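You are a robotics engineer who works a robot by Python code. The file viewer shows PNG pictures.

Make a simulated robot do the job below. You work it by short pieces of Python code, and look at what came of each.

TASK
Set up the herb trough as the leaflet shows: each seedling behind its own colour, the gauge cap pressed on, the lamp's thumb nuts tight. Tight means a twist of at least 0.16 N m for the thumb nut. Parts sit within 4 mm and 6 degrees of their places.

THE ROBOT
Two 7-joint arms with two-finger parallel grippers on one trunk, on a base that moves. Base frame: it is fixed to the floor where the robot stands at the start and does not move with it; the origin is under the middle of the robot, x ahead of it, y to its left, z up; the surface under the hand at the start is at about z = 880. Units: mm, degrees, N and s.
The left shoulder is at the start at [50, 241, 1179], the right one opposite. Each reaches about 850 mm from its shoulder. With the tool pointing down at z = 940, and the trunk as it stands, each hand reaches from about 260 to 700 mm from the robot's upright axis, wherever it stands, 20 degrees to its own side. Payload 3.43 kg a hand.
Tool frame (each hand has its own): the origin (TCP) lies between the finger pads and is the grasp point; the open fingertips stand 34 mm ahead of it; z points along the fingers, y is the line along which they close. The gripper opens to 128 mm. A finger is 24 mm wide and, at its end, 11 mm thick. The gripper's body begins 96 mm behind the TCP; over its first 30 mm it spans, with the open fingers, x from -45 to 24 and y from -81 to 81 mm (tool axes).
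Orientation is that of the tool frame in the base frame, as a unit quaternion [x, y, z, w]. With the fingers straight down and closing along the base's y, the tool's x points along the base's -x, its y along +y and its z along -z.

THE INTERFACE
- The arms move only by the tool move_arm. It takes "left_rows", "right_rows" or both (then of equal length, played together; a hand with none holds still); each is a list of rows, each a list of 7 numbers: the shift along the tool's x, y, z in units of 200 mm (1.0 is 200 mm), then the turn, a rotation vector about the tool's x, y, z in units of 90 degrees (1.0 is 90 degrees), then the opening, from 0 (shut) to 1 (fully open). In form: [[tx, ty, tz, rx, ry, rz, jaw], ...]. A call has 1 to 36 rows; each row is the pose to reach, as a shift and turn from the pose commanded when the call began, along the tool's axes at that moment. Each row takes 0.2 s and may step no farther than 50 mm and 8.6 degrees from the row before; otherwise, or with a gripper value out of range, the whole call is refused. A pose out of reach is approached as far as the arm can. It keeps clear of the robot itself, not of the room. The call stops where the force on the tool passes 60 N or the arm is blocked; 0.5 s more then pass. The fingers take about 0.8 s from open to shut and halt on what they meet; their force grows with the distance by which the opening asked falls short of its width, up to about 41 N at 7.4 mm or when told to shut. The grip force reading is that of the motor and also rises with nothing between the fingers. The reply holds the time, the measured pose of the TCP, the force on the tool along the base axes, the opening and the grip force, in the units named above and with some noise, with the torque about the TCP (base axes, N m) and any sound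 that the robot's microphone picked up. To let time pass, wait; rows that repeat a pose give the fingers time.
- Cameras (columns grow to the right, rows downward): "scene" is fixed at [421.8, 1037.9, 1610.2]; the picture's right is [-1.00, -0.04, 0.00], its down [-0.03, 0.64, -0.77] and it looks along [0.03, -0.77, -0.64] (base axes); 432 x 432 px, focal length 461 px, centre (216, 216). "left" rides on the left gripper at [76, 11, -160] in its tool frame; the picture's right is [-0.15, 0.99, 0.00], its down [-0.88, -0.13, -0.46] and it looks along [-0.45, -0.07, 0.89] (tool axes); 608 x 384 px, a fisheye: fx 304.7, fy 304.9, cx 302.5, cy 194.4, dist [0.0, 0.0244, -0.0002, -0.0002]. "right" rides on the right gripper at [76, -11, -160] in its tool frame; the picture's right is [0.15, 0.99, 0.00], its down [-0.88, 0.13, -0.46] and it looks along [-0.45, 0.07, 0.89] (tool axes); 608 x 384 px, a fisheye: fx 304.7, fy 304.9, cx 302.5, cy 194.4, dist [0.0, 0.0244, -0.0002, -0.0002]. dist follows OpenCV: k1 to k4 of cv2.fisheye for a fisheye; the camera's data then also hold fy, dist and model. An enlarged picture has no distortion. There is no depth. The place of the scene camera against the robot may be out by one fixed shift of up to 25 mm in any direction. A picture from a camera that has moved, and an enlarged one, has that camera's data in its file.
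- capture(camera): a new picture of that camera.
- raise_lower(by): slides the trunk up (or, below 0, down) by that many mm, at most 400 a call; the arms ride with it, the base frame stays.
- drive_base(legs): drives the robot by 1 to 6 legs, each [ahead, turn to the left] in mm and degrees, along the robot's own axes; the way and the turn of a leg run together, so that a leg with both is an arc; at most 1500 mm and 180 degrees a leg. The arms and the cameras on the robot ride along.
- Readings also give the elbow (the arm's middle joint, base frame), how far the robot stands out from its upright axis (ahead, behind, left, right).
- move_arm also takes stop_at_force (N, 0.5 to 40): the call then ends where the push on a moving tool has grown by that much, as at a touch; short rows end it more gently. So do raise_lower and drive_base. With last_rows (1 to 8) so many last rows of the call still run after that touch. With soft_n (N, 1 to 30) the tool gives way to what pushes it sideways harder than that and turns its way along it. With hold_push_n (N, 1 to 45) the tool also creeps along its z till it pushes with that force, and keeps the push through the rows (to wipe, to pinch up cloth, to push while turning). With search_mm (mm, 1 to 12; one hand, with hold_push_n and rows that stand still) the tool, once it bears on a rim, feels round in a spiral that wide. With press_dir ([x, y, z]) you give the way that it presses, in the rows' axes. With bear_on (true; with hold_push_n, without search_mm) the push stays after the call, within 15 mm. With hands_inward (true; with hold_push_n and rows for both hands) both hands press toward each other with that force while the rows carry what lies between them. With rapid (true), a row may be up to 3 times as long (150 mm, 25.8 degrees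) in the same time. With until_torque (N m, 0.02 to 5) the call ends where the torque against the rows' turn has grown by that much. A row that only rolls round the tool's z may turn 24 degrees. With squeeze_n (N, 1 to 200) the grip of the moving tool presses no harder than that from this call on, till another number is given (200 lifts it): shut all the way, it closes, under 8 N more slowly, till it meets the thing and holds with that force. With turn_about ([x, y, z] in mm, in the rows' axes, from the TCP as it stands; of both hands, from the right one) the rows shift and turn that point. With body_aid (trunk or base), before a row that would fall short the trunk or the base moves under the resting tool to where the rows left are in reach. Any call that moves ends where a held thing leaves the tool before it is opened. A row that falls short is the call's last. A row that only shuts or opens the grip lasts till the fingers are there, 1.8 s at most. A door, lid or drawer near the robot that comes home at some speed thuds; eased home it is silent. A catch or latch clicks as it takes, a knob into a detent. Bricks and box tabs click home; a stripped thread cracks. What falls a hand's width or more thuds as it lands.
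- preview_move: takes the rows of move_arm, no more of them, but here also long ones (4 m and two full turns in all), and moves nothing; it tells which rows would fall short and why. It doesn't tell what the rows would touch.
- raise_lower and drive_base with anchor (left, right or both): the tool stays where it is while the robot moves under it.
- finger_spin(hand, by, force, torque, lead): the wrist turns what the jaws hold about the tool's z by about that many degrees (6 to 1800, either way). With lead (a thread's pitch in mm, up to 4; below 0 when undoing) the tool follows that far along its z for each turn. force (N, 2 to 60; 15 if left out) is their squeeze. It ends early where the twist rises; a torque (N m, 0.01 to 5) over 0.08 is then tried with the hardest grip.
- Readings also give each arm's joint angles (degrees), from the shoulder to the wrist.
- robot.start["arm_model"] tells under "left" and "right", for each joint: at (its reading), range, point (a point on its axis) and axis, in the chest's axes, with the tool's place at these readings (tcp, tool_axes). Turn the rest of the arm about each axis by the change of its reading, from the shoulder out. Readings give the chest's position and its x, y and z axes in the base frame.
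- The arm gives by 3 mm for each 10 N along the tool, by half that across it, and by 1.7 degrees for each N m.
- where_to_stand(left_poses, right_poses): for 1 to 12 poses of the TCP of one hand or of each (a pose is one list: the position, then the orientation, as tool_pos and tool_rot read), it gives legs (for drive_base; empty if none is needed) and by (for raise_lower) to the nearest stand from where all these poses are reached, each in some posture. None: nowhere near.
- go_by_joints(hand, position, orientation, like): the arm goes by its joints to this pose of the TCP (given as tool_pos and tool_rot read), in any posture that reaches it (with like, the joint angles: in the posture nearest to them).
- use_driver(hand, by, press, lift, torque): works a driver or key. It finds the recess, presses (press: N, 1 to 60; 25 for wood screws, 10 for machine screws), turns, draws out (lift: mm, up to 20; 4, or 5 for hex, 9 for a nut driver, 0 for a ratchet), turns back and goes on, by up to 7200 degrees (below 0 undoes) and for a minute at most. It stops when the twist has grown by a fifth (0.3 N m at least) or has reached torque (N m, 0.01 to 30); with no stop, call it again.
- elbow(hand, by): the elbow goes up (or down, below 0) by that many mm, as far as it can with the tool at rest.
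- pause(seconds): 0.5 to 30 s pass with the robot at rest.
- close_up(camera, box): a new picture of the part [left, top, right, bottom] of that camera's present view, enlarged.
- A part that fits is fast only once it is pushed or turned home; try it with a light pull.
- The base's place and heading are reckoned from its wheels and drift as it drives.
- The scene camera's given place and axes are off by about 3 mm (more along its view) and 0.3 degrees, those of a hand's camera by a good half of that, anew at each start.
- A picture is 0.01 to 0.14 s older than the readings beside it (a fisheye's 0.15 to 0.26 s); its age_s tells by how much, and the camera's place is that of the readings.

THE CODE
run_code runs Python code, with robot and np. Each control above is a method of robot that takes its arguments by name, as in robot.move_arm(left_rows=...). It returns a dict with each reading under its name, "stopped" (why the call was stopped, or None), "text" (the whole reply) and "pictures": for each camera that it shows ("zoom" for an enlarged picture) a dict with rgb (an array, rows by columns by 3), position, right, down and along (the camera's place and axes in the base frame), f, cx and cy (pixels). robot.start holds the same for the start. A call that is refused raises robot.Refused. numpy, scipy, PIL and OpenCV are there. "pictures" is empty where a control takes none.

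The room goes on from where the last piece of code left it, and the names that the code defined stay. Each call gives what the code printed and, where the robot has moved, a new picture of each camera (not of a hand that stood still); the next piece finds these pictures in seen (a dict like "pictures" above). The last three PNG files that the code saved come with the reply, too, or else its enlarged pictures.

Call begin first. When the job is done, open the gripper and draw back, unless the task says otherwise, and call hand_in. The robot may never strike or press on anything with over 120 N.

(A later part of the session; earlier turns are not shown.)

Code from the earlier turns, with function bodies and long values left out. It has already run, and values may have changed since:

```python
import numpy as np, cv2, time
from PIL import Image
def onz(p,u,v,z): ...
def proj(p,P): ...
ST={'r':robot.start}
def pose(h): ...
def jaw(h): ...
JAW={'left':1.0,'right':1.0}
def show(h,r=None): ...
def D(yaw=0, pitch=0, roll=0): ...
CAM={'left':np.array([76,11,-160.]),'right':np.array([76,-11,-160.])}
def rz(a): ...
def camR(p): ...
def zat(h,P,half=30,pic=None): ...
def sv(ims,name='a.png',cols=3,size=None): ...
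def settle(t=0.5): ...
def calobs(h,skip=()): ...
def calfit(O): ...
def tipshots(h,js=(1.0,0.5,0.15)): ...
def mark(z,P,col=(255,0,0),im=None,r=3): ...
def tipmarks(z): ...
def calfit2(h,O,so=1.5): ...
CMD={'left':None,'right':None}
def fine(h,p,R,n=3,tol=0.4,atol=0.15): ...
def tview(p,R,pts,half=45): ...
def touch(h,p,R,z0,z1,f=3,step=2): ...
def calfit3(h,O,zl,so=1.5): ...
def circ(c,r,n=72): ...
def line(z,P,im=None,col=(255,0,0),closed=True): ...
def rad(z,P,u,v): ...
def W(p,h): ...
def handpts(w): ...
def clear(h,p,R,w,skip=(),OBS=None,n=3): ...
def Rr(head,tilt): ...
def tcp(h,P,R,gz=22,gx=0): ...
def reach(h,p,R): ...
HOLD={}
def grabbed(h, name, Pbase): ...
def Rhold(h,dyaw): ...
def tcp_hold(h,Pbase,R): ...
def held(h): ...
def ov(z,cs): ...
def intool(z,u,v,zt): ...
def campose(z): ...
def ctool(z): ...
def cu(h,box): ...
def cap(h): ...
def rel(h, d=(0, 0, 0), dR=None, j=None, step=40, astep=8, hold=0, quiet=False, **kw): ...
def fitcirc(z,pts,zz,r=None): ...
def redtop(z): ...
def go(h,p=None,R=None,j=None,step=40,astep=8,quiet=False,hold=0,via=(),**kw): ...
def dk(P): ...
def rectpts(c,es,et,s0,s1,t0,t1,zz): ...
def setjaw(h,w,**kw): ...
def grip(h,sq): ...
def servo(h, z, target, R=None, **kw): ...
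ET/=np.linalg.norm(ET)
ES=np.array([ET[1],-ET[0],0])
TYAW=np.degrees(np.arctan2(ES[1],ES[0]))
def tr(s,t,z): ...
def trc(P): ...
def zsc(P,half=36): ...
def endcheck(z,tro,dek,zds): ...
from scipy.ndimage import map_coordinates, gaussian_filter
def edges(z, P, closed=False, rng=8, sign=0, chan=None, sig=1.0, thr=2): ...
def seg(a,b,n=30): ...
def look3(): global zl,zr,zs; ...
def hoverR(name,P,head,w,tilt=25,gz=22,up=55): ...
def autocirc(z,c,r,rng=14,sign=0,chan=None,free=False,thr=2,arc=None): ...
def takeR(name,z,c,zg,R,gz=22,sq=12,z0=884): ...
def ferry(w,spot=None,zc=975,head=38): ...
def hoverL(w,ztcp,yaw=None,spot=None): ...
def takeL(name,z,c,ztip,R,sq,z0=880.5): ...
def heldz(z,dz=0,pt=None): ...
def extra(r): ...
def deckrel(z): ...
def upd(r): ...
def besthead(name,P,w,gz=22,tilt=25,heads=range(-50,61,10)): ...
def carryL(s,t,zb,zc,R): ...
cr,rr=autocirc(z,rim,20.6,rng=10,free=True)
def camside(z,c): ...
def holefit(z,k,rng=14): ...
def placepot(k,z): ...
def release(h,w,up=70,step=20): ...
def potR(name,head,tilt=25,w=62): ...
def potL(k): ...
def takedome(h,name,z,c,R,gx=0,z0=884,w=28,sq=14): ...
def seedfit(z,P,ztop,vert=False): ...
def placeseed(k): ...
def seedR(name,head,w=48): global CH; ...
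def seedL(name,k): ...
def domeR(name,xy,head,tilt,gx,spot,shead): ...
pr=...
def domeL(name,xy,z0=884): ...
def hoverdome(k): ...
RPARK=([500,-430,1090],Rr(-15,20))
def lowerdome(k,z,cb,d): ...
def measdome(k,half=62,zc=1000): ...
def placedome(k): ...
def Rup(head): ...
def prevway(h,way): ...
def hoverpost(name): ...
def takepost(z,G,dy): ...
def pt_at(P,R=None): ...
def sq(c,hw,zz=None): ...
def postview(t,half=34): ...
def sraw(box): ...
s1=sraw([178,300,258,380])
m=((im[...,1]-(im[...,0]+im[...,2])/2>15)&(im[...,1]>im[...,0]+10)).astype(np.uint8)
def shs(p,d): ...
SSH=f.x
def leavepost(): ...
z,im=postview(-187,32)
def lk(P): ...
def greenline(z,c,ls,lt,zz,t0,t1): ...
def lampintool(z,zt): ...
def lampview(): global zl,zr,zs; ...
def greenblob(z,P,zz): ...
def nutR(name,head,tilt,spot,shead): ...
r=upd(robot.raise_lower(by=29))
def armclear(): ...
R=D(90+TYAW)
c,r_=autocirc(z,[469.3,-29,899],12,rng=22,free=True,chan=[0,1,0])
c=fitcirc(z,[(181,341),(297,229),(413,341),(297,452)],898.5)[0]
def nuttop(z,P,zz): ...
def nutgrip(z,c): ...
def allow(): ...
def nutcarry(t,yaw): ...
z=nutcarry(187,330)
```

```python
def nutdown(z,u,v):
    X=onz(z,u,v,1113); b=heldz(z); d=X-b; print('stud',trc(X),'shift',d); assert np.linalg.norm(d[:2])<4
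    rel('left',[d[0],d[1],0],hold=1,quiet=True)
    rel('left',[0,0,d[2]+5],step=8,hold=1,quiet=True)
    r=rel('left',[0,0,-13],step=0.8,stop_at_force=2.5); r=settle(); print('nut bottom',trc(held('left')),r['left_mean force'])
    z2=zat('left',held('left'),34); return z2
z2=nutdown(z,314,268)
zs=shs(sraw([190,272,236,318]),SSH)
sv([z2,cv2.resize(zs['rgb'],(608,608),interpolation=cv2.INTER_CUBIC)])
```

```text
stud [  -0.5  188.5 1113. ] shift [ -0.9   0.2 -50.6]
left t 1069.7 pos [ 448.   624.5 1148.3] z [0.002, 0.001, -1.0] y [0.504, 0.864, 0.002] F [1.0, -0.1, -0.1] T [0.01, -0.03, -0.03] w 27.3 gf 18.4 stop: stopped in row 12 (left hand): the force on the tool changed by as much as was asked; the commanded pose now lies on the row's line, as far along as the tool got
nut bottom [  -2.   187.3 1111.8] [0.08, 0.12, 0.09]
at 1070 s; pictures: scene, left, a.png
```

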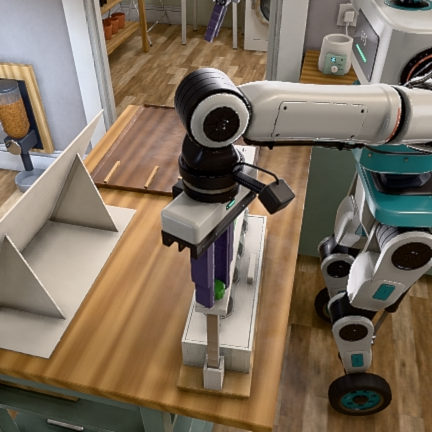

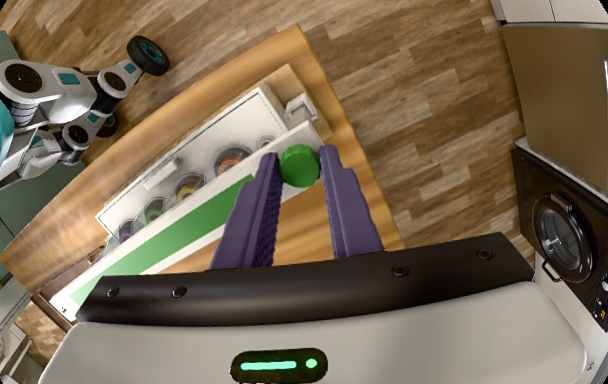

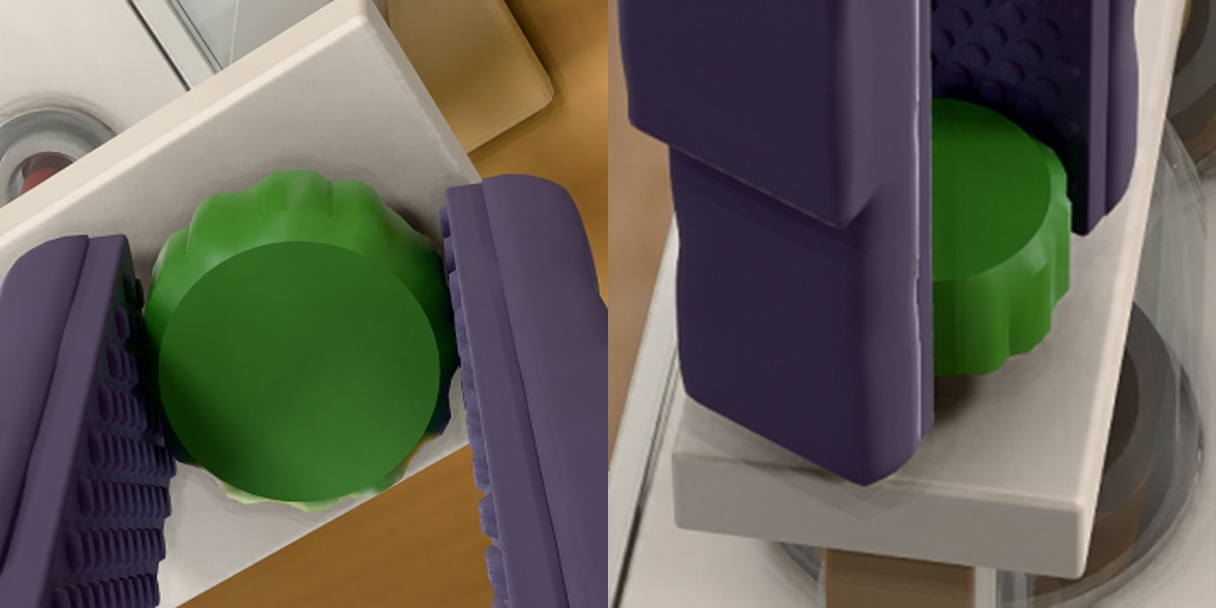

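```python
def lampref(z,e1,e2):
    s=np.mean([trc(onz(z,u,v,1106))[0] for u,v in e1]); t=np.mean([trc(onz(z,u,v,1106))[1] for u,v in e2]); return np.array([s,t])
r1=lampref(z,[(0,241),(340,23)],[(380,52),(525,292)]); r2=lampref(z2,[(0,256),(350,24)],[(380,50),(465,180)])
print('stud-ref',trc(onz(z,314,268,1113))[:2]-r1,'nut-ref',trc(heldz(z2))[:2]-r2)
def roll(deg,stepdeg=12,**kw):
    n=int(np.ceil(abs(deg)/stepdeg)); rows=[[0,0,0,0,0,deg*i/n/90,0.0] for i in range(1,n+1)]
    p0=pose('left')[0]; r=upd(robot.move_arm(left_rows=rows,**kw)); CMD['left']=None; show('left'); print('dz',(pose('left')[0]-p0).round(1),extra(r),allow()); return r
r=roll(270,hold_push_n=3,until_torque=0.25)
print(r['text'][-900:])
```

```text
stud-ref [ 20.  -18.1] nut-ref [ 18.8 -18.6]
left t 1075.3 pos [ 447.7  625.1 1144.4] z [0.003, 0.002, -1.0] y [-0.867, 0.498, -0.002] F [-0.6, 0.8, 2.1] T [0.03, 0.01, 0.01] w 27.3 gf 18.9 stop: None
dz [-0.3  0.6 -3.9] [] (["left joints allow a turn about the tool's z of: [30.0, -310.0]"], [122.7, 64.3, -111.2, 47.4, -85.7, 105.5, -138.8])
ft_tool_pos: [447.7, 625.1, 1144.4]
left_tool_rot: [-0.501, 0.866, 0.0, 0.002]
left_ft_force: [-0.6, 0.8, 2.1]
left_torque: [0.03, 0.01, 0.01]
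left_grip_width: 27.3
left_gripper_force: 18.9
left_joint angles: [122.7, 64.3, -111.2, 47.4, -85.7, 105.5, -138.8]
left_elbow: [181.0, 514.0, 1299.6]
right_tool_pos: [495.9, -430.5, 1118.6]
right_tool_rot: [0.976, -0.128, 0.172, 0.024]
right_ft_force: [0.4, -0.3, 0.1]
right_torque: [0.01, -0.02, -0.04]
right_grip_width: 41.6
right_gripper_force: 0.1
right_joint angles: [121.4, 72.0, -106.9, 100.4, -92.0, 86.4, 42.2]
right_elbow: [148.9, -529.5, 1278.3]
left joints allow a turn about the tool's z of: [30.0, -310.0]
trunk travel left (down, up): [-395.0, 6.0]
robot x, y, heading: [-0.9, 1.3, 0.3]
stands out: [531.0, 280.0, 678.0, 593.0]
chest position: [0.1, -0.7, 1224.2]
chest axes: [[1.0, 0.0, 0.0001], [0.0, 1.0, 0.0002], [-0.0001, -0.0002, 1.0]]
at 1075 s; pictures: scene, left
```

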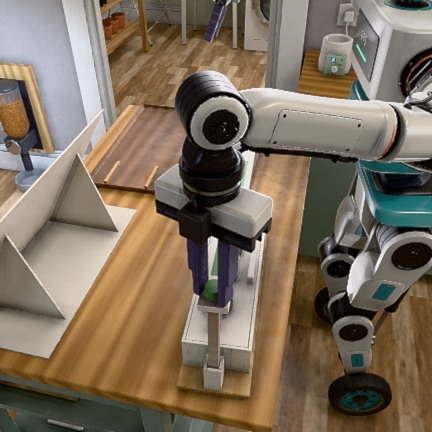

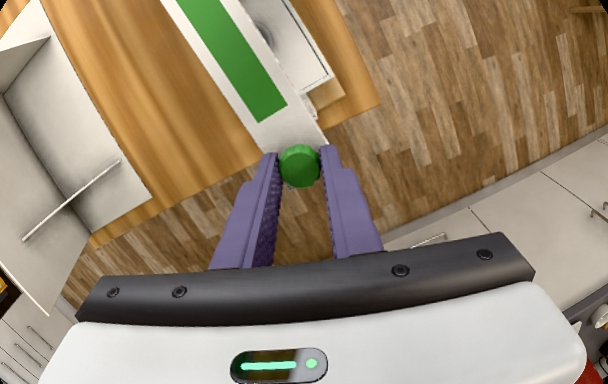

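```python
z2=zat('left',held('left'),40); print(trc(heldz(z2)))
p,R3=z2['tool']; top=p+R3.apply([0.8,0,22.0]); c3=nuttop(z2,top,top[2]); print('in tool',R3.inv().apply(c3-p).round(2).tolist())
zs=shs(sraw([190,272,236,318]),SSH)
sv([z2,cv2.resize(zs['rgb'],(608,608),interpolation=cv2.INTER_CUBIC)])
```

```text
[  -2.1  187.3 1108.6]
circle [447.01, 624.58, 1123.14] r 12.2 inliers 67 / 72
in tool [0.96, -0.25, 22.0]
at 1075 s; pictures: a.png
```

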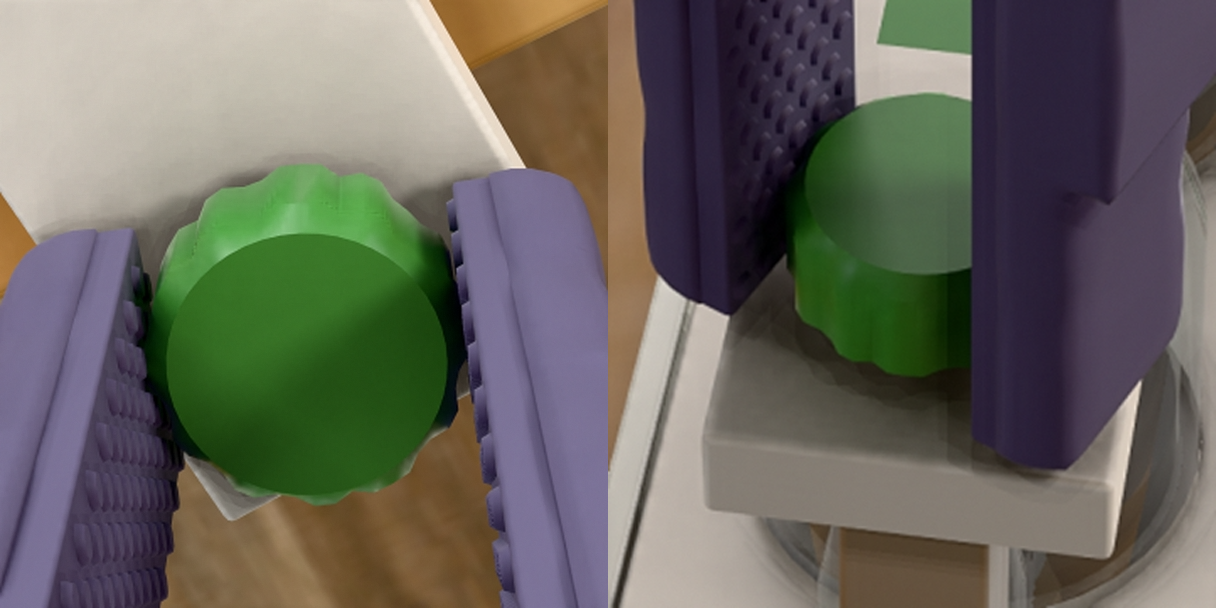

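```python
rel('left',ES*1.5+ET*(-0.6)+[0,0,0.4],hold=1)
s1b=sraw([178,300,258,380]); dimg=np.abs(s1b['rgb'].astype(int)-s1['rgb'].astype(int))
sh=cv2.phaseCorrelate(s1['rgb'][230:420,270:420].mean(2),s1b['rgb'][230:420,270:420].mean(2)); print('trough shift px',sh)
p0=pose('left')[0]
r=upd(robot.finger_spin(hand='left',by=1440,force=15,torque=0.25,lead=1.0)); CMD['left']=None; JAW['left']=jaw('left')/128
print({k:v for k,v in r.items() if k not in('text','pictures') and not k.startswith('right')}); print(r['text'][:300]); print(pose('left')[0]-p0)
z2=zat('left',tr(0,187,1115),40); zs=shs(sraw([190,272,236,318]),SSH)
sv([z2,cv2.resize(zs['rgb'],(608,608),interpolation=cv2.INTER_CUBIC)])
```

```text
left t 1076.0 pos [ 449.8  623.9 1145.5] z [-0.002, 0.003, -1.0] y [-0.866, 0.5, 0.003] F [-0.3, 2.2, 4.1] T [0.07, 0.15, 0.0] w 27.3 gf 18.1 stop: None
trough shift px ((-0.015480167073661733, -0.008567206108892833), 0.9663615054421275)
{'stopped': None, 'time_s': 1134.8, 'left_tool_pos': [448.3, 624.8, 1144.5], 'left_tool_rot': [-0.414, 0.91, 0.003, 0.001], 'left_ft_force': [-0.2, 0.4, -0.2], 'left_mean force': [0.2, -0.25, 0.18], 'left_torque': [-0.03, 0.03, 0.02], 'left_grip_width': 42.5, 'left_gripper_force': 0.0, 'left_joint angles': [103.2, 64.8, -74.5, 47.9, -105.4, 113.9, -150.5], 'left_elbow': [191.0, 513.0, 1261.1], 'trunk travel left (down, up)': [-395.0, 6.0], 'robot x, y, heading': [-0.9, 1.3, 0.3], 'stands out': [531.0, 280.0, 685.0, 593.0], 'chest position': [0.2, -0.5, 1224.2], 'chest axes': [[1.0, 0.0, 0.0], [0.0, 1.0, 0.0], [0.0, 0.0, 1.0]], 'fingers rolled': 910.0, 'strokes': 6}
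time_s: 1134.8
left_tool_pos: [448.3, 624.8, 1144.5]
left_tool_rot: [-0.414, 0.91, 0.003, 0.001]
left_ft_force: [-0.2, 0.4, -0.2]
left_mean force: [0.2, -0.25, 0.18]
left_torque: [-0.03, 0.03, 0.02]
left_grip_width: 42.5
left_gripper_force: 0.0
left_joint angles: [103.2, 64.8, -74.5, 47.9, -105.4, 1
[-1.5  0.9 -1. ]
at 1135 s; pictures: scene, left, a.png
```

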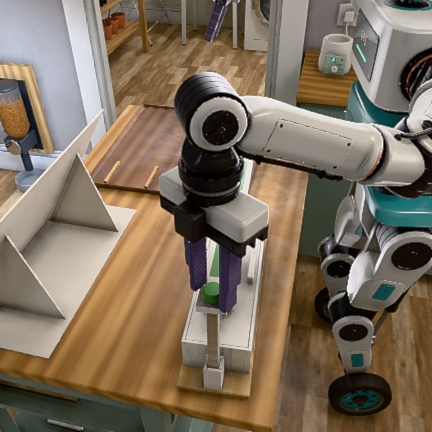

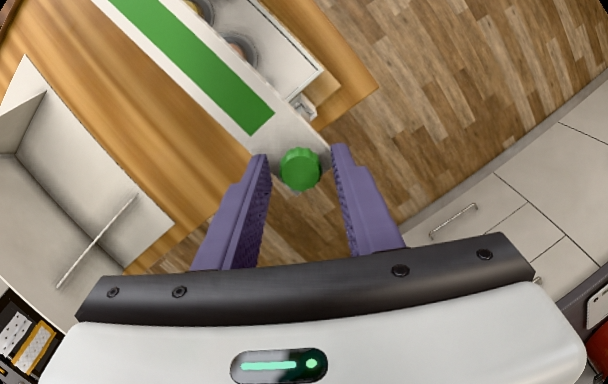

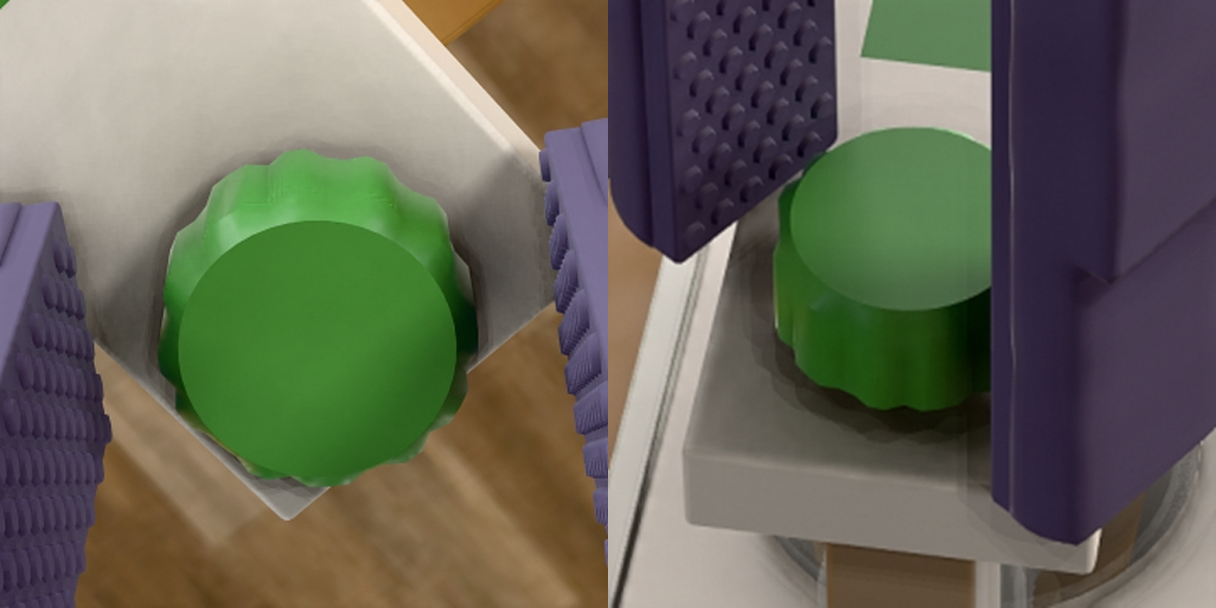

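```python
print('\n'.join(l for l in r['text'].split('\n') if not l.startswith(('right','left_','chest'))))
```

```text
time_s: 1134.8
trunk travel left (down, up): [-395.0, 6.0]
robot x, y, heading: [-0.9, 1.3, 0.3]
stands out: [531.0, 280.0, 685.0, 593.0]
fingers rolled: 910.0
strokes: 6
at 1135 s; pictures: none, as the robot has not moved
```

```python
def nutoff(t,zz=1120.5):
    z=zat('left',tr(0,t,1115),34); p,R3=z['tool']; c=autocirc(z,np.r_[p[:2],zz],12.2,rng=22,chan=[0,1,0],thr=0.7,free=True); print('nut - tool',(c[0]-p).round(2).tolist(),trc(c[0])); return z,c[0]-p
def spin(by=1440,torque=0.25):
    p0=pose('left')[0]
    r=upd(robot.finger_spin(hand='left',by=by,force=15,torque=torque,lead=1.0)); CMD['left']=None; JAW['left']=jaw('left')/128
    print('stopped:',r['stopped']); print('\n'.join(l for l in r['text'].split('\n') if not l.startswith(('right','left_','chest','trunk','robot','stands')))); print(pose('left')[0]-p0,r['left_joint angles']); return r
z2,d=nutoff(187)
r=spin()
z3,d=nutoff(187); zs=shs(sraw([190,272,236,318]),SSH)
sv([z3,cv2.resize(zs['rgb'],(608,608),interpolation=cv2.INTER_CUBIC)],size=480)
```

```text
circle [450.08, 626.49, 1120.5] r 12.28 inliers 66 / 71
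nut - tool [1.57, 1.41, -23.96] [   0.7  189.4 1120.5]
stopped: the twist at the wrist rose to the torque asked for
time_s: 1179.9
fingers rolled: 422.0
strokes: 5
stopped: the twist at the wrist rose to the torque asked for
[-0.1 -1.  -2.8] [99.1, 64.3, -66.8, 48.1, -109.8, 115.4, -33.3]
circle [446.87, 625.82, 1120.5] r 12.48 inliers 61 / 72
nut - tool [-1.88, 0.88, -23.08] [  -2.4  188.3 1120.5]
at 1180 s; pictures: scene, left, a.png
```

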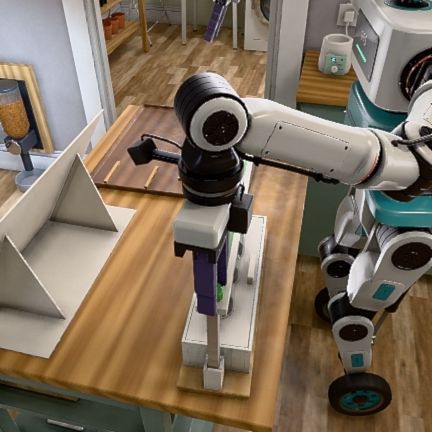

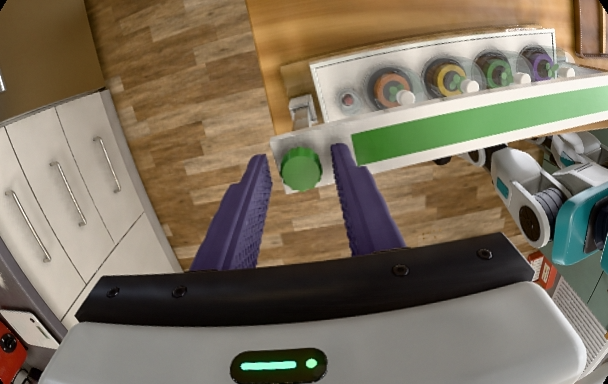

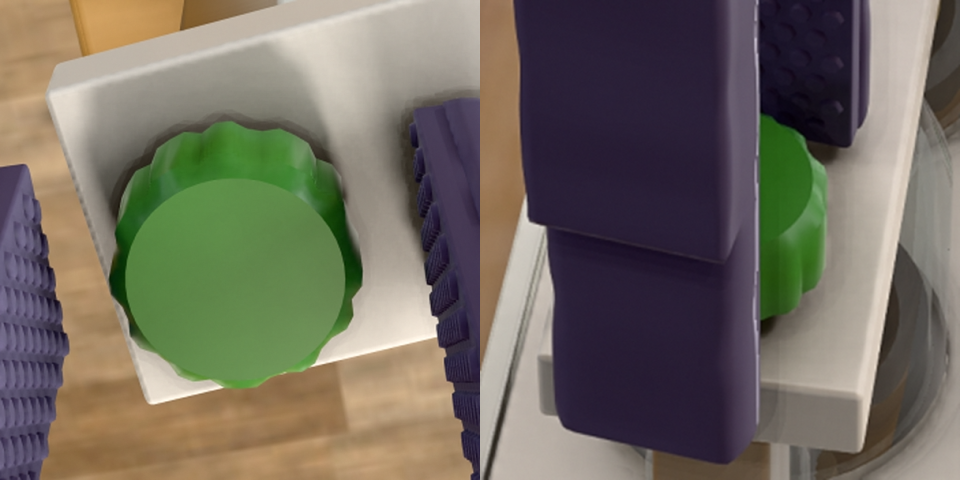

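```python
def verify(t,limit=0.24):
    rel('left',[0,0,2.0],hold=1,quiet=True); settle()
    z0,d=nutoff(t)
    print(pose('left')[0][2]-34)
    grip('left',200)
    def tq(n=3):
        v=[]
        for i in range(n): r=settle(); v.append(r['left_torque'][2])
        return np.mean(v)
    t0=tq(); za=zat('left',tr(0,t,1115),45); print('rest',round(t0,3),ST['r']['left_mean force'])
    for i in range(14):
        rel('left',dR=rz(-1.0),hold=1,quiet=True); T_=tq(); y=np.degrees((pose('left')[1]*za['read'][1].inv()).as_rotvec()[2])
        print(i+1,'yaw',round(y,1),'torque',round(T_,3))
        if T_>limit: break
    zb=zat('left',tr(0,t,1115),45)
    rel('left',j=44/128,hold=2,quiet=True); setjaw('left',44)
    return za,zb
za,zb=verify(187,0.21)
rel('left',[0,0,55],step=12,quiet=True); settle()
zs=shs(sraw([190,272,236,318]),SSH)
sv([za,zb,cv2.resize(zs['rgb'],(608,608),interpolation=cv2.INTER_CUBIC)],size=520)
```

```text
circle [448.02, 626.2, 1120.5] r 12.47 inliers 55 / 71
nut - tool [-1.52, 0.73, -24.08] [  -1.3  188.9 1120.5]
1110.8
left t 1182.4 pos [ 448.1  625.2 1144.8] z [-0.003, 0.01, -1.0] y [-0.229, -0.973, -0.009] F [-0.2, 0.1, -0.6] T [0.01, 0.01, -0.03] w 26.1 gf 40.7 stop: None
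rest -0.003 [0.27, -0.12, 0.09]
1 yaw -0.8 torque 0.063
2 yaw -1.7 torque 0.107
3 yaw -2.8 torque 0.153
4 yaw -3.6 torque 0.103
5 yaw -4.8 torque 0.113
6 yaw -5.8 torque 0.1
7 yaw -6.5 torque 0.107
8 yaw -7.9 torque 0.127
9 yaw -8.7 torque 0.107
10 yaw -9.6 torque 0.117
11 yaw -10.8 torque 0.147
12 yaw -11.5 torque 0.107
13 yaw -12.8 torque 0.107
14 yaw -13.9 torque 0.107
jaw left 44.4
at 1215 s; pictures: scene, left, a.png
```

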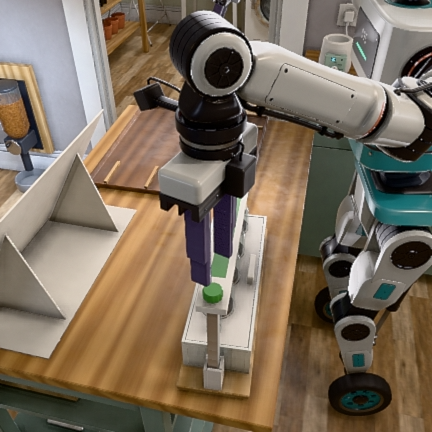

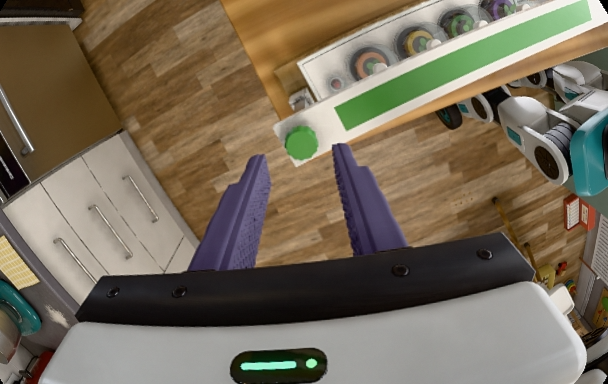

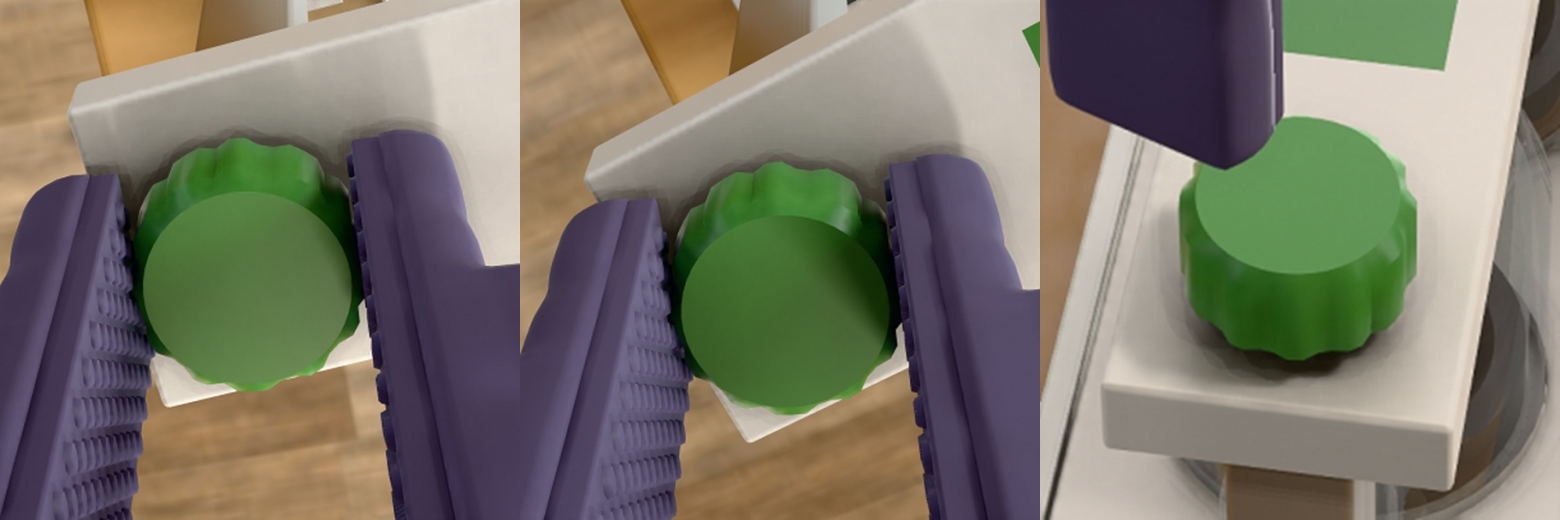

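```python
go('right',[470,-300,1000],D(60,45),j=1.0,astep=8) if False else None
R=Rr(70,70); p=np.array([455,-190,960.]); print(reach('right',p,R))
R2=D(75,55); p2=np.array([470,-160,935.]); print(p2+R2.apply(CAM['right']))
print(robot.where_to_stand(right_poses=[list(p2)+list(R2.as_quat())])['text'])
print(p+R.apply(CAM['right']),ST['r']['right_joint angles'])
go('right',[470,-330,1050],Rr(30,45),j=1.0,quiet=True)
p=np.array([440,-250,950.]); print(reach('right',p,R))
go('right',p,R); settle()
zn=zat('right',[489.6,-84.5,893],22)
sv([zn])
```

```text
ok
[ 435.4 -331.6  964.5]
legs: []
by: 0.0
[ 402.1 -303.1 1086.1] [121.1, 72.2, -107.1, 100.7, -92.2, 85.9, 42.4]
ok
right t 1218.9 pos [ 439.1 -247.4  950.1] z [0.32, 0.884, -0.339] y [0.941, -0.339, 0.003] F [0.6, -0.1, -0.7] T [0.01, 0.01, -0.04] w 127.7 gf 0.0 stop: None
at 1219 s; pictures: scene, right, a.png
```

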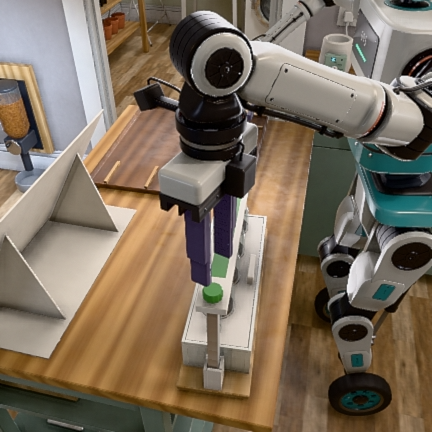

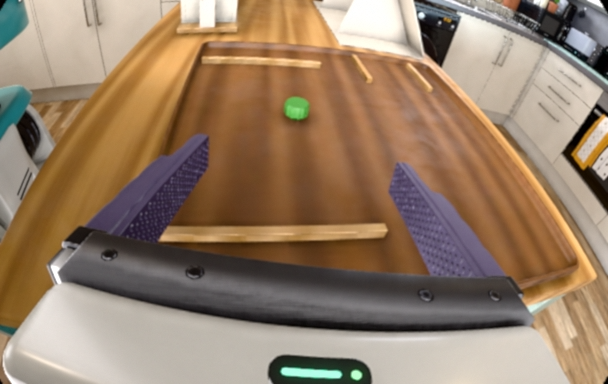

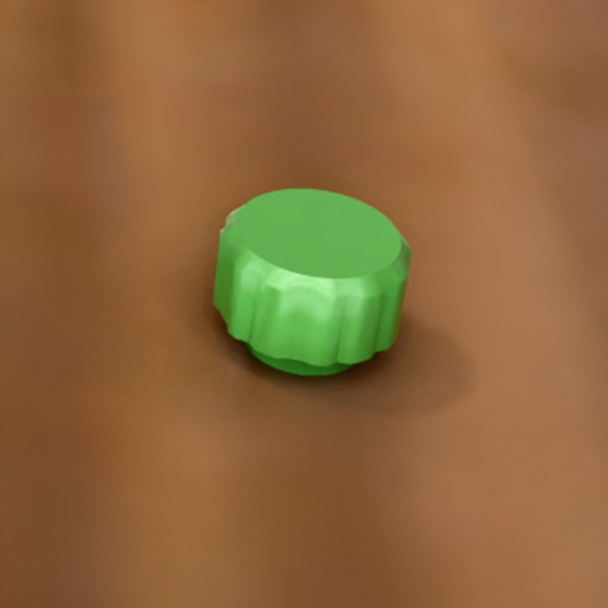

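```python
print('hub',fitcirc(zn,[(248,348),(270,367),(310,376),(350,369)],884)[:2]); 
for zz in(901,903,905): print(zz,onz(zn,317,234,zz),np.linalg.norm(onz(zn,233,222,zz)-onz(zn,401,246,zz)).round(2))
go('right',[470,-330,1050],Rr(30,45),quiet=True); go('right',*RPARK,quiet=True)
def nutoff(t,zz=1124.7):
    z=zat('left',tr(0,t,1118),34); p,R3=z['tool']; c=autocirc(z,np.r_[p[:2],zz],12.0,rng=22,chan=[0,1,0],thr=0.7,free=True); print('nut - tool',(c[0]-p).round(2).tolist(),trc(c[0])); return z,c[0]-p
def tq(n=3):
    v=[]
    for i in range(n): r=settle(); v.append(r['left_torque'][2])
    return np.mean(v)
def tighten(step,n,limit):
    R0=pose('left')[1]
    for i in range(n):
        r=rel('left',dR=rz(-step),astep=2.5,quiet=True,until_torque=0.3); T0=r['left_torque'][2]; T_=tq(); y=np.degrees((pose('left')[1]*R0.inv()).as_rotvec()[2])
        print(i+1,'yaw',round(y,1),'torque',T0,round(T_,3),ST['r']['left_mean force'],r['stopped'] or '')
        if T_>limit or r['stopped']: break
go('left',tr(0,187.5,1200),D(250),quiet=True)
go('left',tr(0,187.5,1165),D(250),step=12,hold=1,quiet=True); settle()
z0,d=nutoff(187); assert np.linalg.norm(d[:2])<4
rel('left',[d[0],d[1],1146-z0['tool'][0][2]],step=6,hold=1,quiet=True); settle()
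z0,d=nutoff(187); grip('left',200); print(allow())
tighten(10,12,0.2)
sv([z0,zat('left',tr(0,187,1118),40)],size=400)
```

```text
hub (array([492.2, -79.3, 884. ]), np.float64(9.049935225606834))
901 [492.6 -77.5 901. ] 24.69
903 [491.3 -80.8 903. ] 24.4
905 [490.1 -84.1 905. ] 24.11
circle [449.1, 625.95, 1124.7] r 11.86 inliers 68 / 69
nut - tool [0.16, 0.71, -41.76] [  -0.2  188.7 1124.7]
circle [449.34, 625.16, 1124.7] r 11.81 inliers 67 / 68
nut - tool [-0.73, -0.08, -19.6] [   0.1  188.  1124.7]
left t 1230.6 pos [ 448.6  627.  1145.6] z [-0.0, -0.003, -1.0] y [0.941, -0.339, 0.0] F [0.5, 0.6, -0.3] T [-0.03, 0.04, 0.04] w 26.2 gf 41.1 stop: None
([], [111.0, 64.7, -89.3, 46.3, -97.3, 110.4, 50.4])
1 yaw -10.0 torque 0.31 0.123 [-0.3, -0.71, -0.39] 
2 yaw -19.9 torque 0.28 0.12 [-1.35, 0.18, -0.12] 
3 yaw -29.8 torque 0.19 0.12 [-0.03, -1.64, -1.53] 
4 yaw -39.9 torque 0.34 0.137 [0.11, -2.23, -0.16] 
5 yaw -41.2 torque -0.13 -0.05 [-0.27, -0.49, -0.06] stopped in row 3 (left hand): the torque grew by the amount asked; the commanded pose is now the measured one
at 1248 s; pictures: scene, right, left, a.png
```

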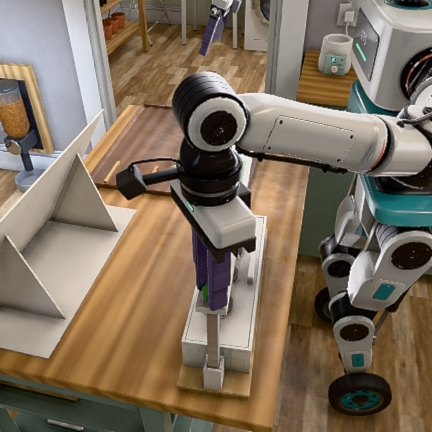

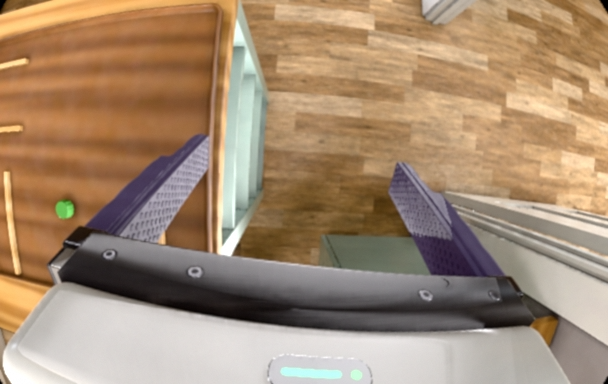

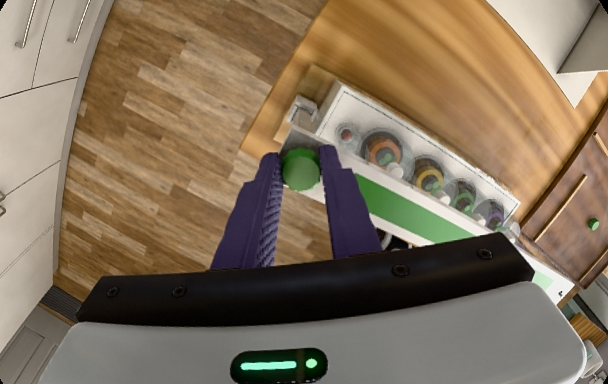

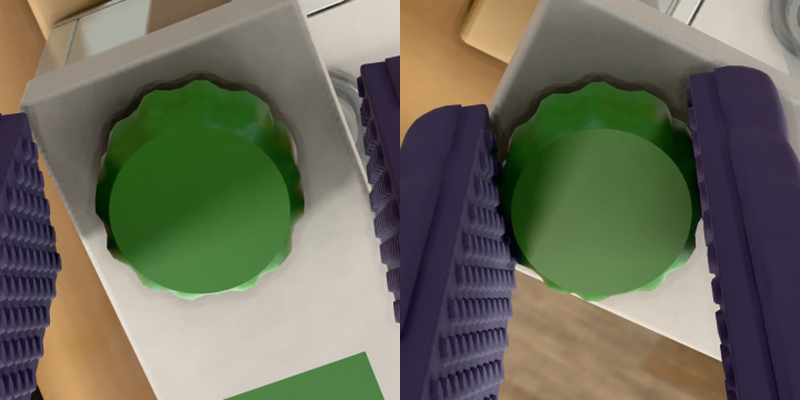

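```python
def slowturn(deg,limit,n=36):
    t0=tq(); R0=pose('left')[1]
    r=rel('left',dR=rz(-deg),astep=deg/n+1e-6,quiet=True,until_torque=max(0.03,limit-t0))
    T0=r['left_torque'][2]; y=np.degrees((pose('left')[1]*R0.inv()).as_rotvec()[2]); v=[settle()['left_torque'][2] for i in range(4)]
    print('start',round(t0,3),'yaw',round(y,1),'end torque',T0,v,r['left_ft_force'],r['stopped']); return r
za=zat('left',tr(0,187,1118),40)
r=slowturn(9,0.21)
zb=zat('left',tr(0,187,1118),40); zs=shs(sraw([190,272,236,318]),SSH)
sv([za,zb],size=400)
```

```text
start -0.027 yaw -1.8 end torque 0.04 [0.08, 0.05, 0.03, 0.05] [0.4, -0.6, -0.1] stopped in row 11 (left hand): the torque grew by the amount asked; the commanded pose is now the measured one
at 1254 s; pictures: scene, a.png
```

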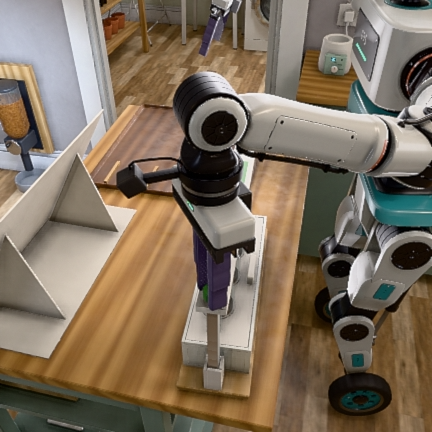

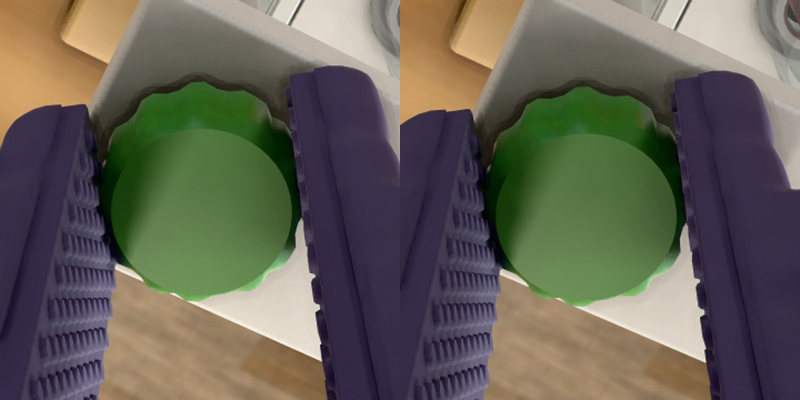

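```python
r=slowturn(7.2,0.28)
r=slowturn(7.2,0.28)
zb=zat('left',tr(0,187,1118),40)
sv([za,zb],size=400)
```

```text
start 0.027 yaw -1.5 end torque 0.06 [0.05, 0.09, 0.05, 0.03] [0.0, -0.8, 0.3] stopped in row 14 (left hand): the torque grew by the amount asked; the commanded pose is now the measured one
start 0.037 yaw -1.3 end torque 0.07 [0.12, 0.07, 0.07, 0.06] [-1.0, -0.1, -0.3] stopped in row 10 (left hand): the torque grew by the amount asked; the commanded pose is now the measured one
at 1269 s; pictures: scene, a.png
```

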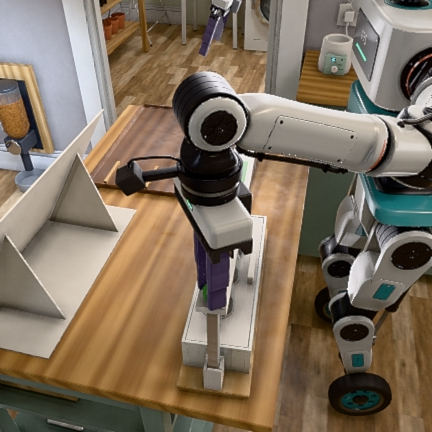

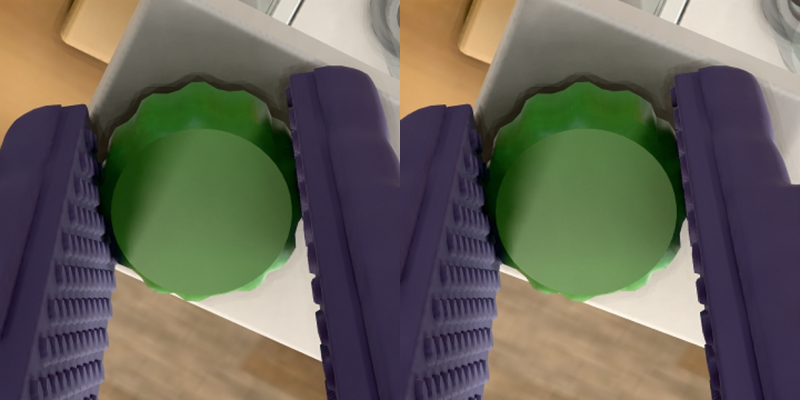

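```python
def prof(z,zz=1110.5,span=55):
    p,R3=z['tool']; c=autocirc(z,np.r_[p[:2],1124.7],12.0,rng=22,chan=[0,1,0],thr=0.7)[0]; u=camside(z,c); a0=np.degrees(np.arctan2(u[1],u[0]))
    im=z['rgb'].astype(float); g=gaussian_filter((im[...,1]-im[...,0])/(im[...,1]+im[...,0]+1),0.8)
    A=a0+np.arange(-span,span+.1,.5); rr=np.arange(11,17,.03); out=[]
    for a in A:
        uv=proj(z,np.stack([c[0]+rr*np.cos(np.radians(a)),c[1]+rr*np.sin(np.radians(a)),rr*0+zz],1))
        v=map_coordinates(g,[uv[:,1]-.5,uv[:,0]-.5],order=1); out.append(11+0.03*(v>0.12).sum())
    out=np.array(out); o=out-gaussian_filter(out,20); from scipy.signal import find_peaks
    pk=find_peaks(gaussian_filter(o,2),prominence=0.15)[0]; print('cam dir',round(a0,1),'lobes at',A[pk].round(1).tolist(),'rel',(A[pk]-a0).round(1).tolist())
for zz_ in(z0,za,zb): prof(zz_)
im=np.array(Image.open('1350_zoom.png').convert('RGB')).astype(float); m=(im[...,1]-im[...,0]>10); ys,xs=np.nonzero(m); cx_,cy_=xs.mean(),ys.mean()
A=np.radians(np.arange(360)); rr=np.arange(100,140,.2)
pr=np.array([map_coordinates(m.astype(float),[cy_+rr*np.sin(a),cx_+rr*np.cos(a)],order=1).sum() for a in A]); F=np.abs(np.fft.rfft(pr)); print([(i,int(F[i])) for i in np.argsort(-F[5:])[:4]+5])
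```

```text
circle [449.3, 625.27, 1124.7] r 12.0 inliers 62 / 66
cam dir 60.5 lobes at [32.0, 58.0, 89.0] rel [-28.5, -2.5, 28.5]
circle [450.43, 624.5, 1124.7] r 12.0 inliers 68 / 70
cam dir 20.0 lobes at [-14.0, 20.0, 51.0] rel [-34.0, 0.0, 31.0]
circle [449.84, 626.43, 1124.7] r 12.0 inliers 70 / 72
cam dir 15.4 lobes at [-17.6, 15.4, 46.9] rel [-33.0, 0.0, 31.5]
Traceback (most recent call last):
  File "code137", line 11, in <module>
    im=np.array(Image.open('1350_zoom.png').convert('RGB')).astype(float); m=(im[...,1]-im[...,0]>10); ys,xs=np.nonzero(m); cx_,cy_=xs.mean(),ys.mean()
                ~~~~~~~~~~^^^^^^^^^^^^^^^^^
FileNotFoundError: [Errno 2] No such file or directory: '1350_zoom.png'
at 1269 s; pictures: none, as the robot has not moved
```

```python
print(pose('left'), jaw('left'))
```

```text
(array([ 449.4,  627.3, 1145.6]), Rotation.from_matrix(array([[ 0.9,  0.4,  0. ],
                            [ 0.4, -0.9,  0. ],
                            [ 0. ,  0. , -1. ]]))) 26.1
at 1269 s; pictures: none, as the robot has not moved
```

```python
r=rel('left',j=44/128,hold=2,squeeze_n=200); setjaw('left',44)
HOLD['left']=None
rel('left',[0,0,20],step=6,quiet=True)
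rel('left',[0,0,38],step=15); settle()
z=zat('left',tr(0,187,1118),40)
s=sraw([190,272,236,318])
sv([z,s])
print(ST['r']['left_joint angles'])
```

```text
left t 1271.2 pos [ 450.3  627.3 1143.7] z [0.0, 0.0, -1.0] y [0.413, -0.911, 0.0] F [-0.8, -0.2, -1.0] T [-0.02, 0.0, 0.01] w 44.3 gf 0.0 stop: None
jaw left 44.3
left t 1273.7 pos [ 450.6  627.5 1201.6] z [0.0, -0.002, -1.0] y [0.413, -0.911, 0.002] F [0.0, -0.6, -0.1] T [0.06, 0.01, 0.01] w 44.3 gf 0.1 stop: None
[117.6, 56.9, -89.0, 33.6, -102.5, 115.7, -1.7]
at 1274 s; pictures: scene, left, a.png
```

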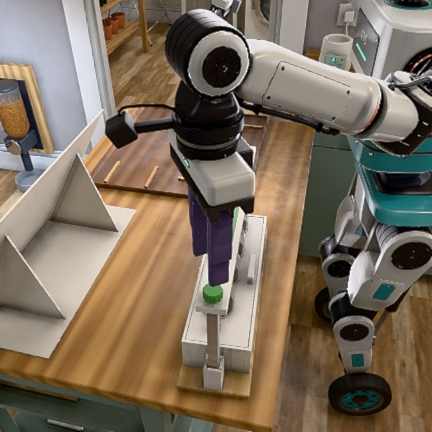

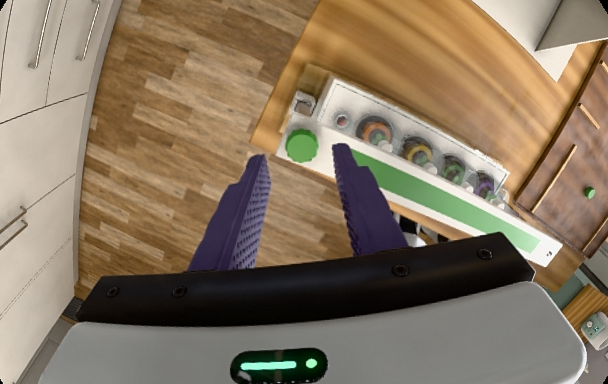

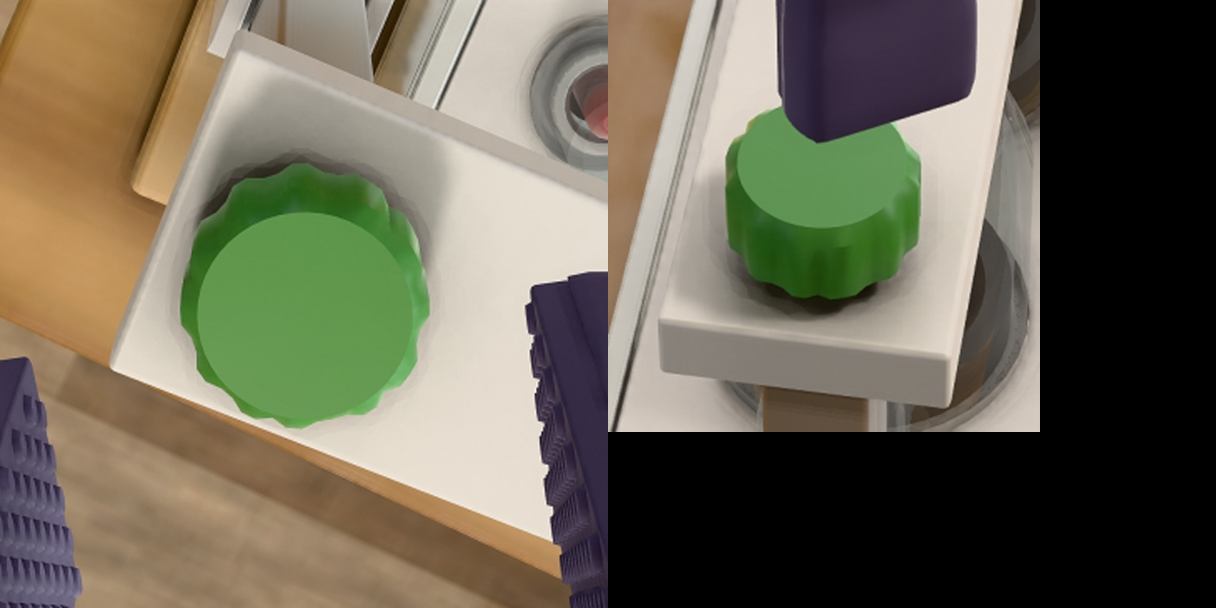

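```python
go('left',tr(0,112,1205),D(205),step=25,quiet=True)
go('left',tr(0,112,1205),D(90+TYAW),quiet=True); print(ST['r']['left_joint angles'])
go('left',tr(0,-250,1205),D(90+TYAW),step=35,quiet=True)
go('left',[489.6,-84.5,1200],D(90+TYAW),step=35); print(armclear(),ST['r']['left_joint angles'])
go('left',[489.6,-84.5,985],D(90+TYAW),step=25,hold=1); settle(); print(armclear(),ST['r']['left_joint angles'])
z=zat('left',[489.6,-84.5,897],34)
c=nuttop(z,np.array([489.6,-84.5,902.5]),902.5); print(c)
sv([z,ov(z,[(c,12.2,(255,0,0))])])
```

```text
[127.0, 64.9, -103.1, 62.5, -85.8, 115.3, -100.2]
left t 1283.8 pos [ 488.8  -85.2 1198.5] z [-0.003, 0.0, -1.0] y [-0.993, 0.119, 0.003] F [0.1, 0.0, -0.6] T [0.01, -0.03, 0.0] w 44.3 gf 0.0 stop: None
arm axis to lamp 278.0 elbow [ 312.5  146.2 1363.2]
277.88458720968356 [118.2, -13.9, -96.5, 41.0, -61.7, 102.1, -40.4]
left t 1286.1 pos [487.3 -84.3 985.1] z [-0.0, -0.003, -1.0] y [-0.993, 0.119, -0.0] F [-0.3, 0.2, 0.1] T [0.01, -0.01, 0.01] w 44.3 gf 0.1 stop: None
arm axis to lamp 187.0 elbow [ 349.6  176.3 1277.2]
187.14364461321182 [101.0, -8.3, -108.2, 61.6, -70.6, 78.2, -30.6]
circle [490.83, -83.62, 902.5] r 12.2 inliers 51 / 72
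[490.8 -83.6 902.5]
at 1287 s; pictures: scene, left, a.png
```

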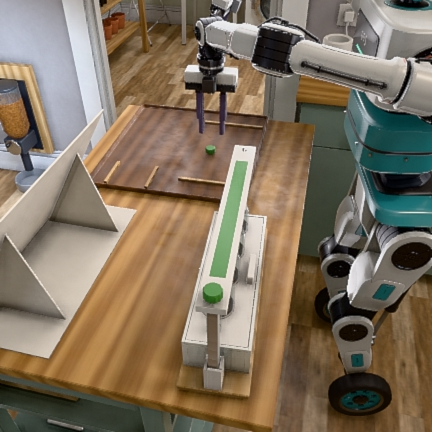

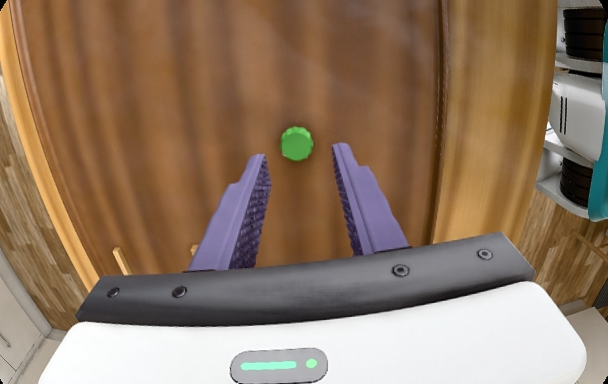

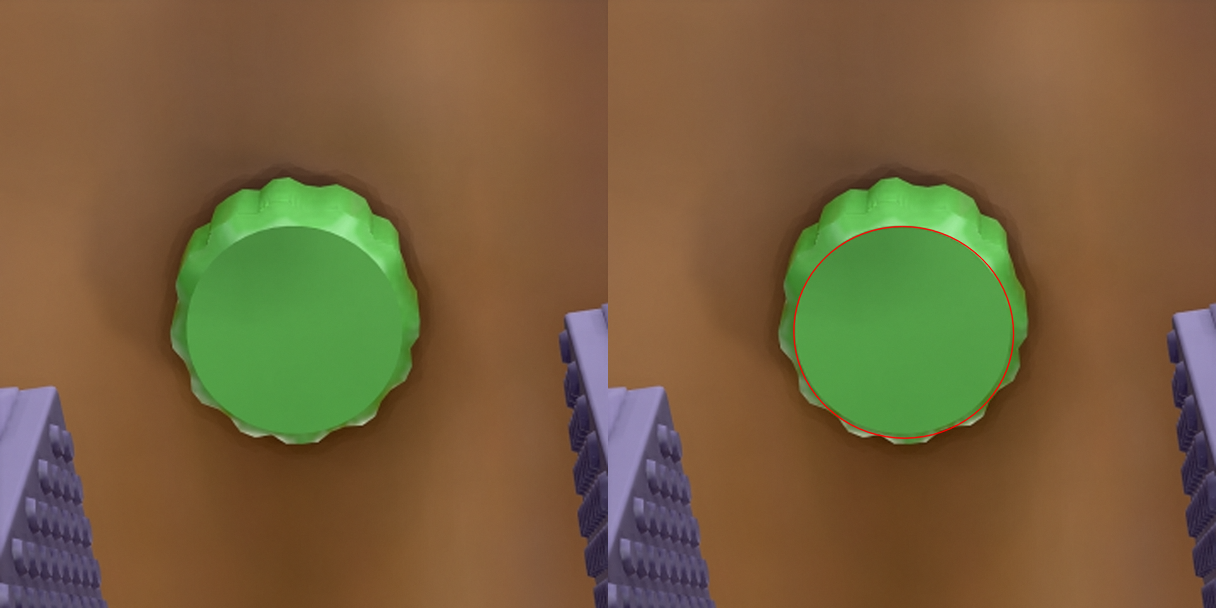

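```python
zA=z; cA=autocirc(zA,c,12.0,rng=8,chan=[0,1,0],thr=0.7,free=True)
R=D(90+TYAW)
servo('left',z,[c[0],c[1],932],R,step=12,quiet=True); settle()
z2=zat('left',np.r_[c[:2],897],26); c2=autocirc(z2,c,12.0,rng=10,chan=[0,1,0],thr=0.7,free=True); p=z2['tool'][0]; print('offset',c2[0]-p, p)
sv([z2,ov(z2,[(c2[0],12.0,(255,0,0))])]); print(armclear())
```

```text
circle [490.82, -83.47, 902.5] r 12.35 inliers 49 / 72
circle [491.16, -82.68, 902.5] r 12.22 inliers 63 / 71
offset [ -2.6   0.  -30.3] [493.8 -82.7 932.8]
arm axis to lamp 160.0 elbow [ 352.8  171.  1245.6]
160.17982179257743
at 1289 s; pictures: scene, left, a.png
```

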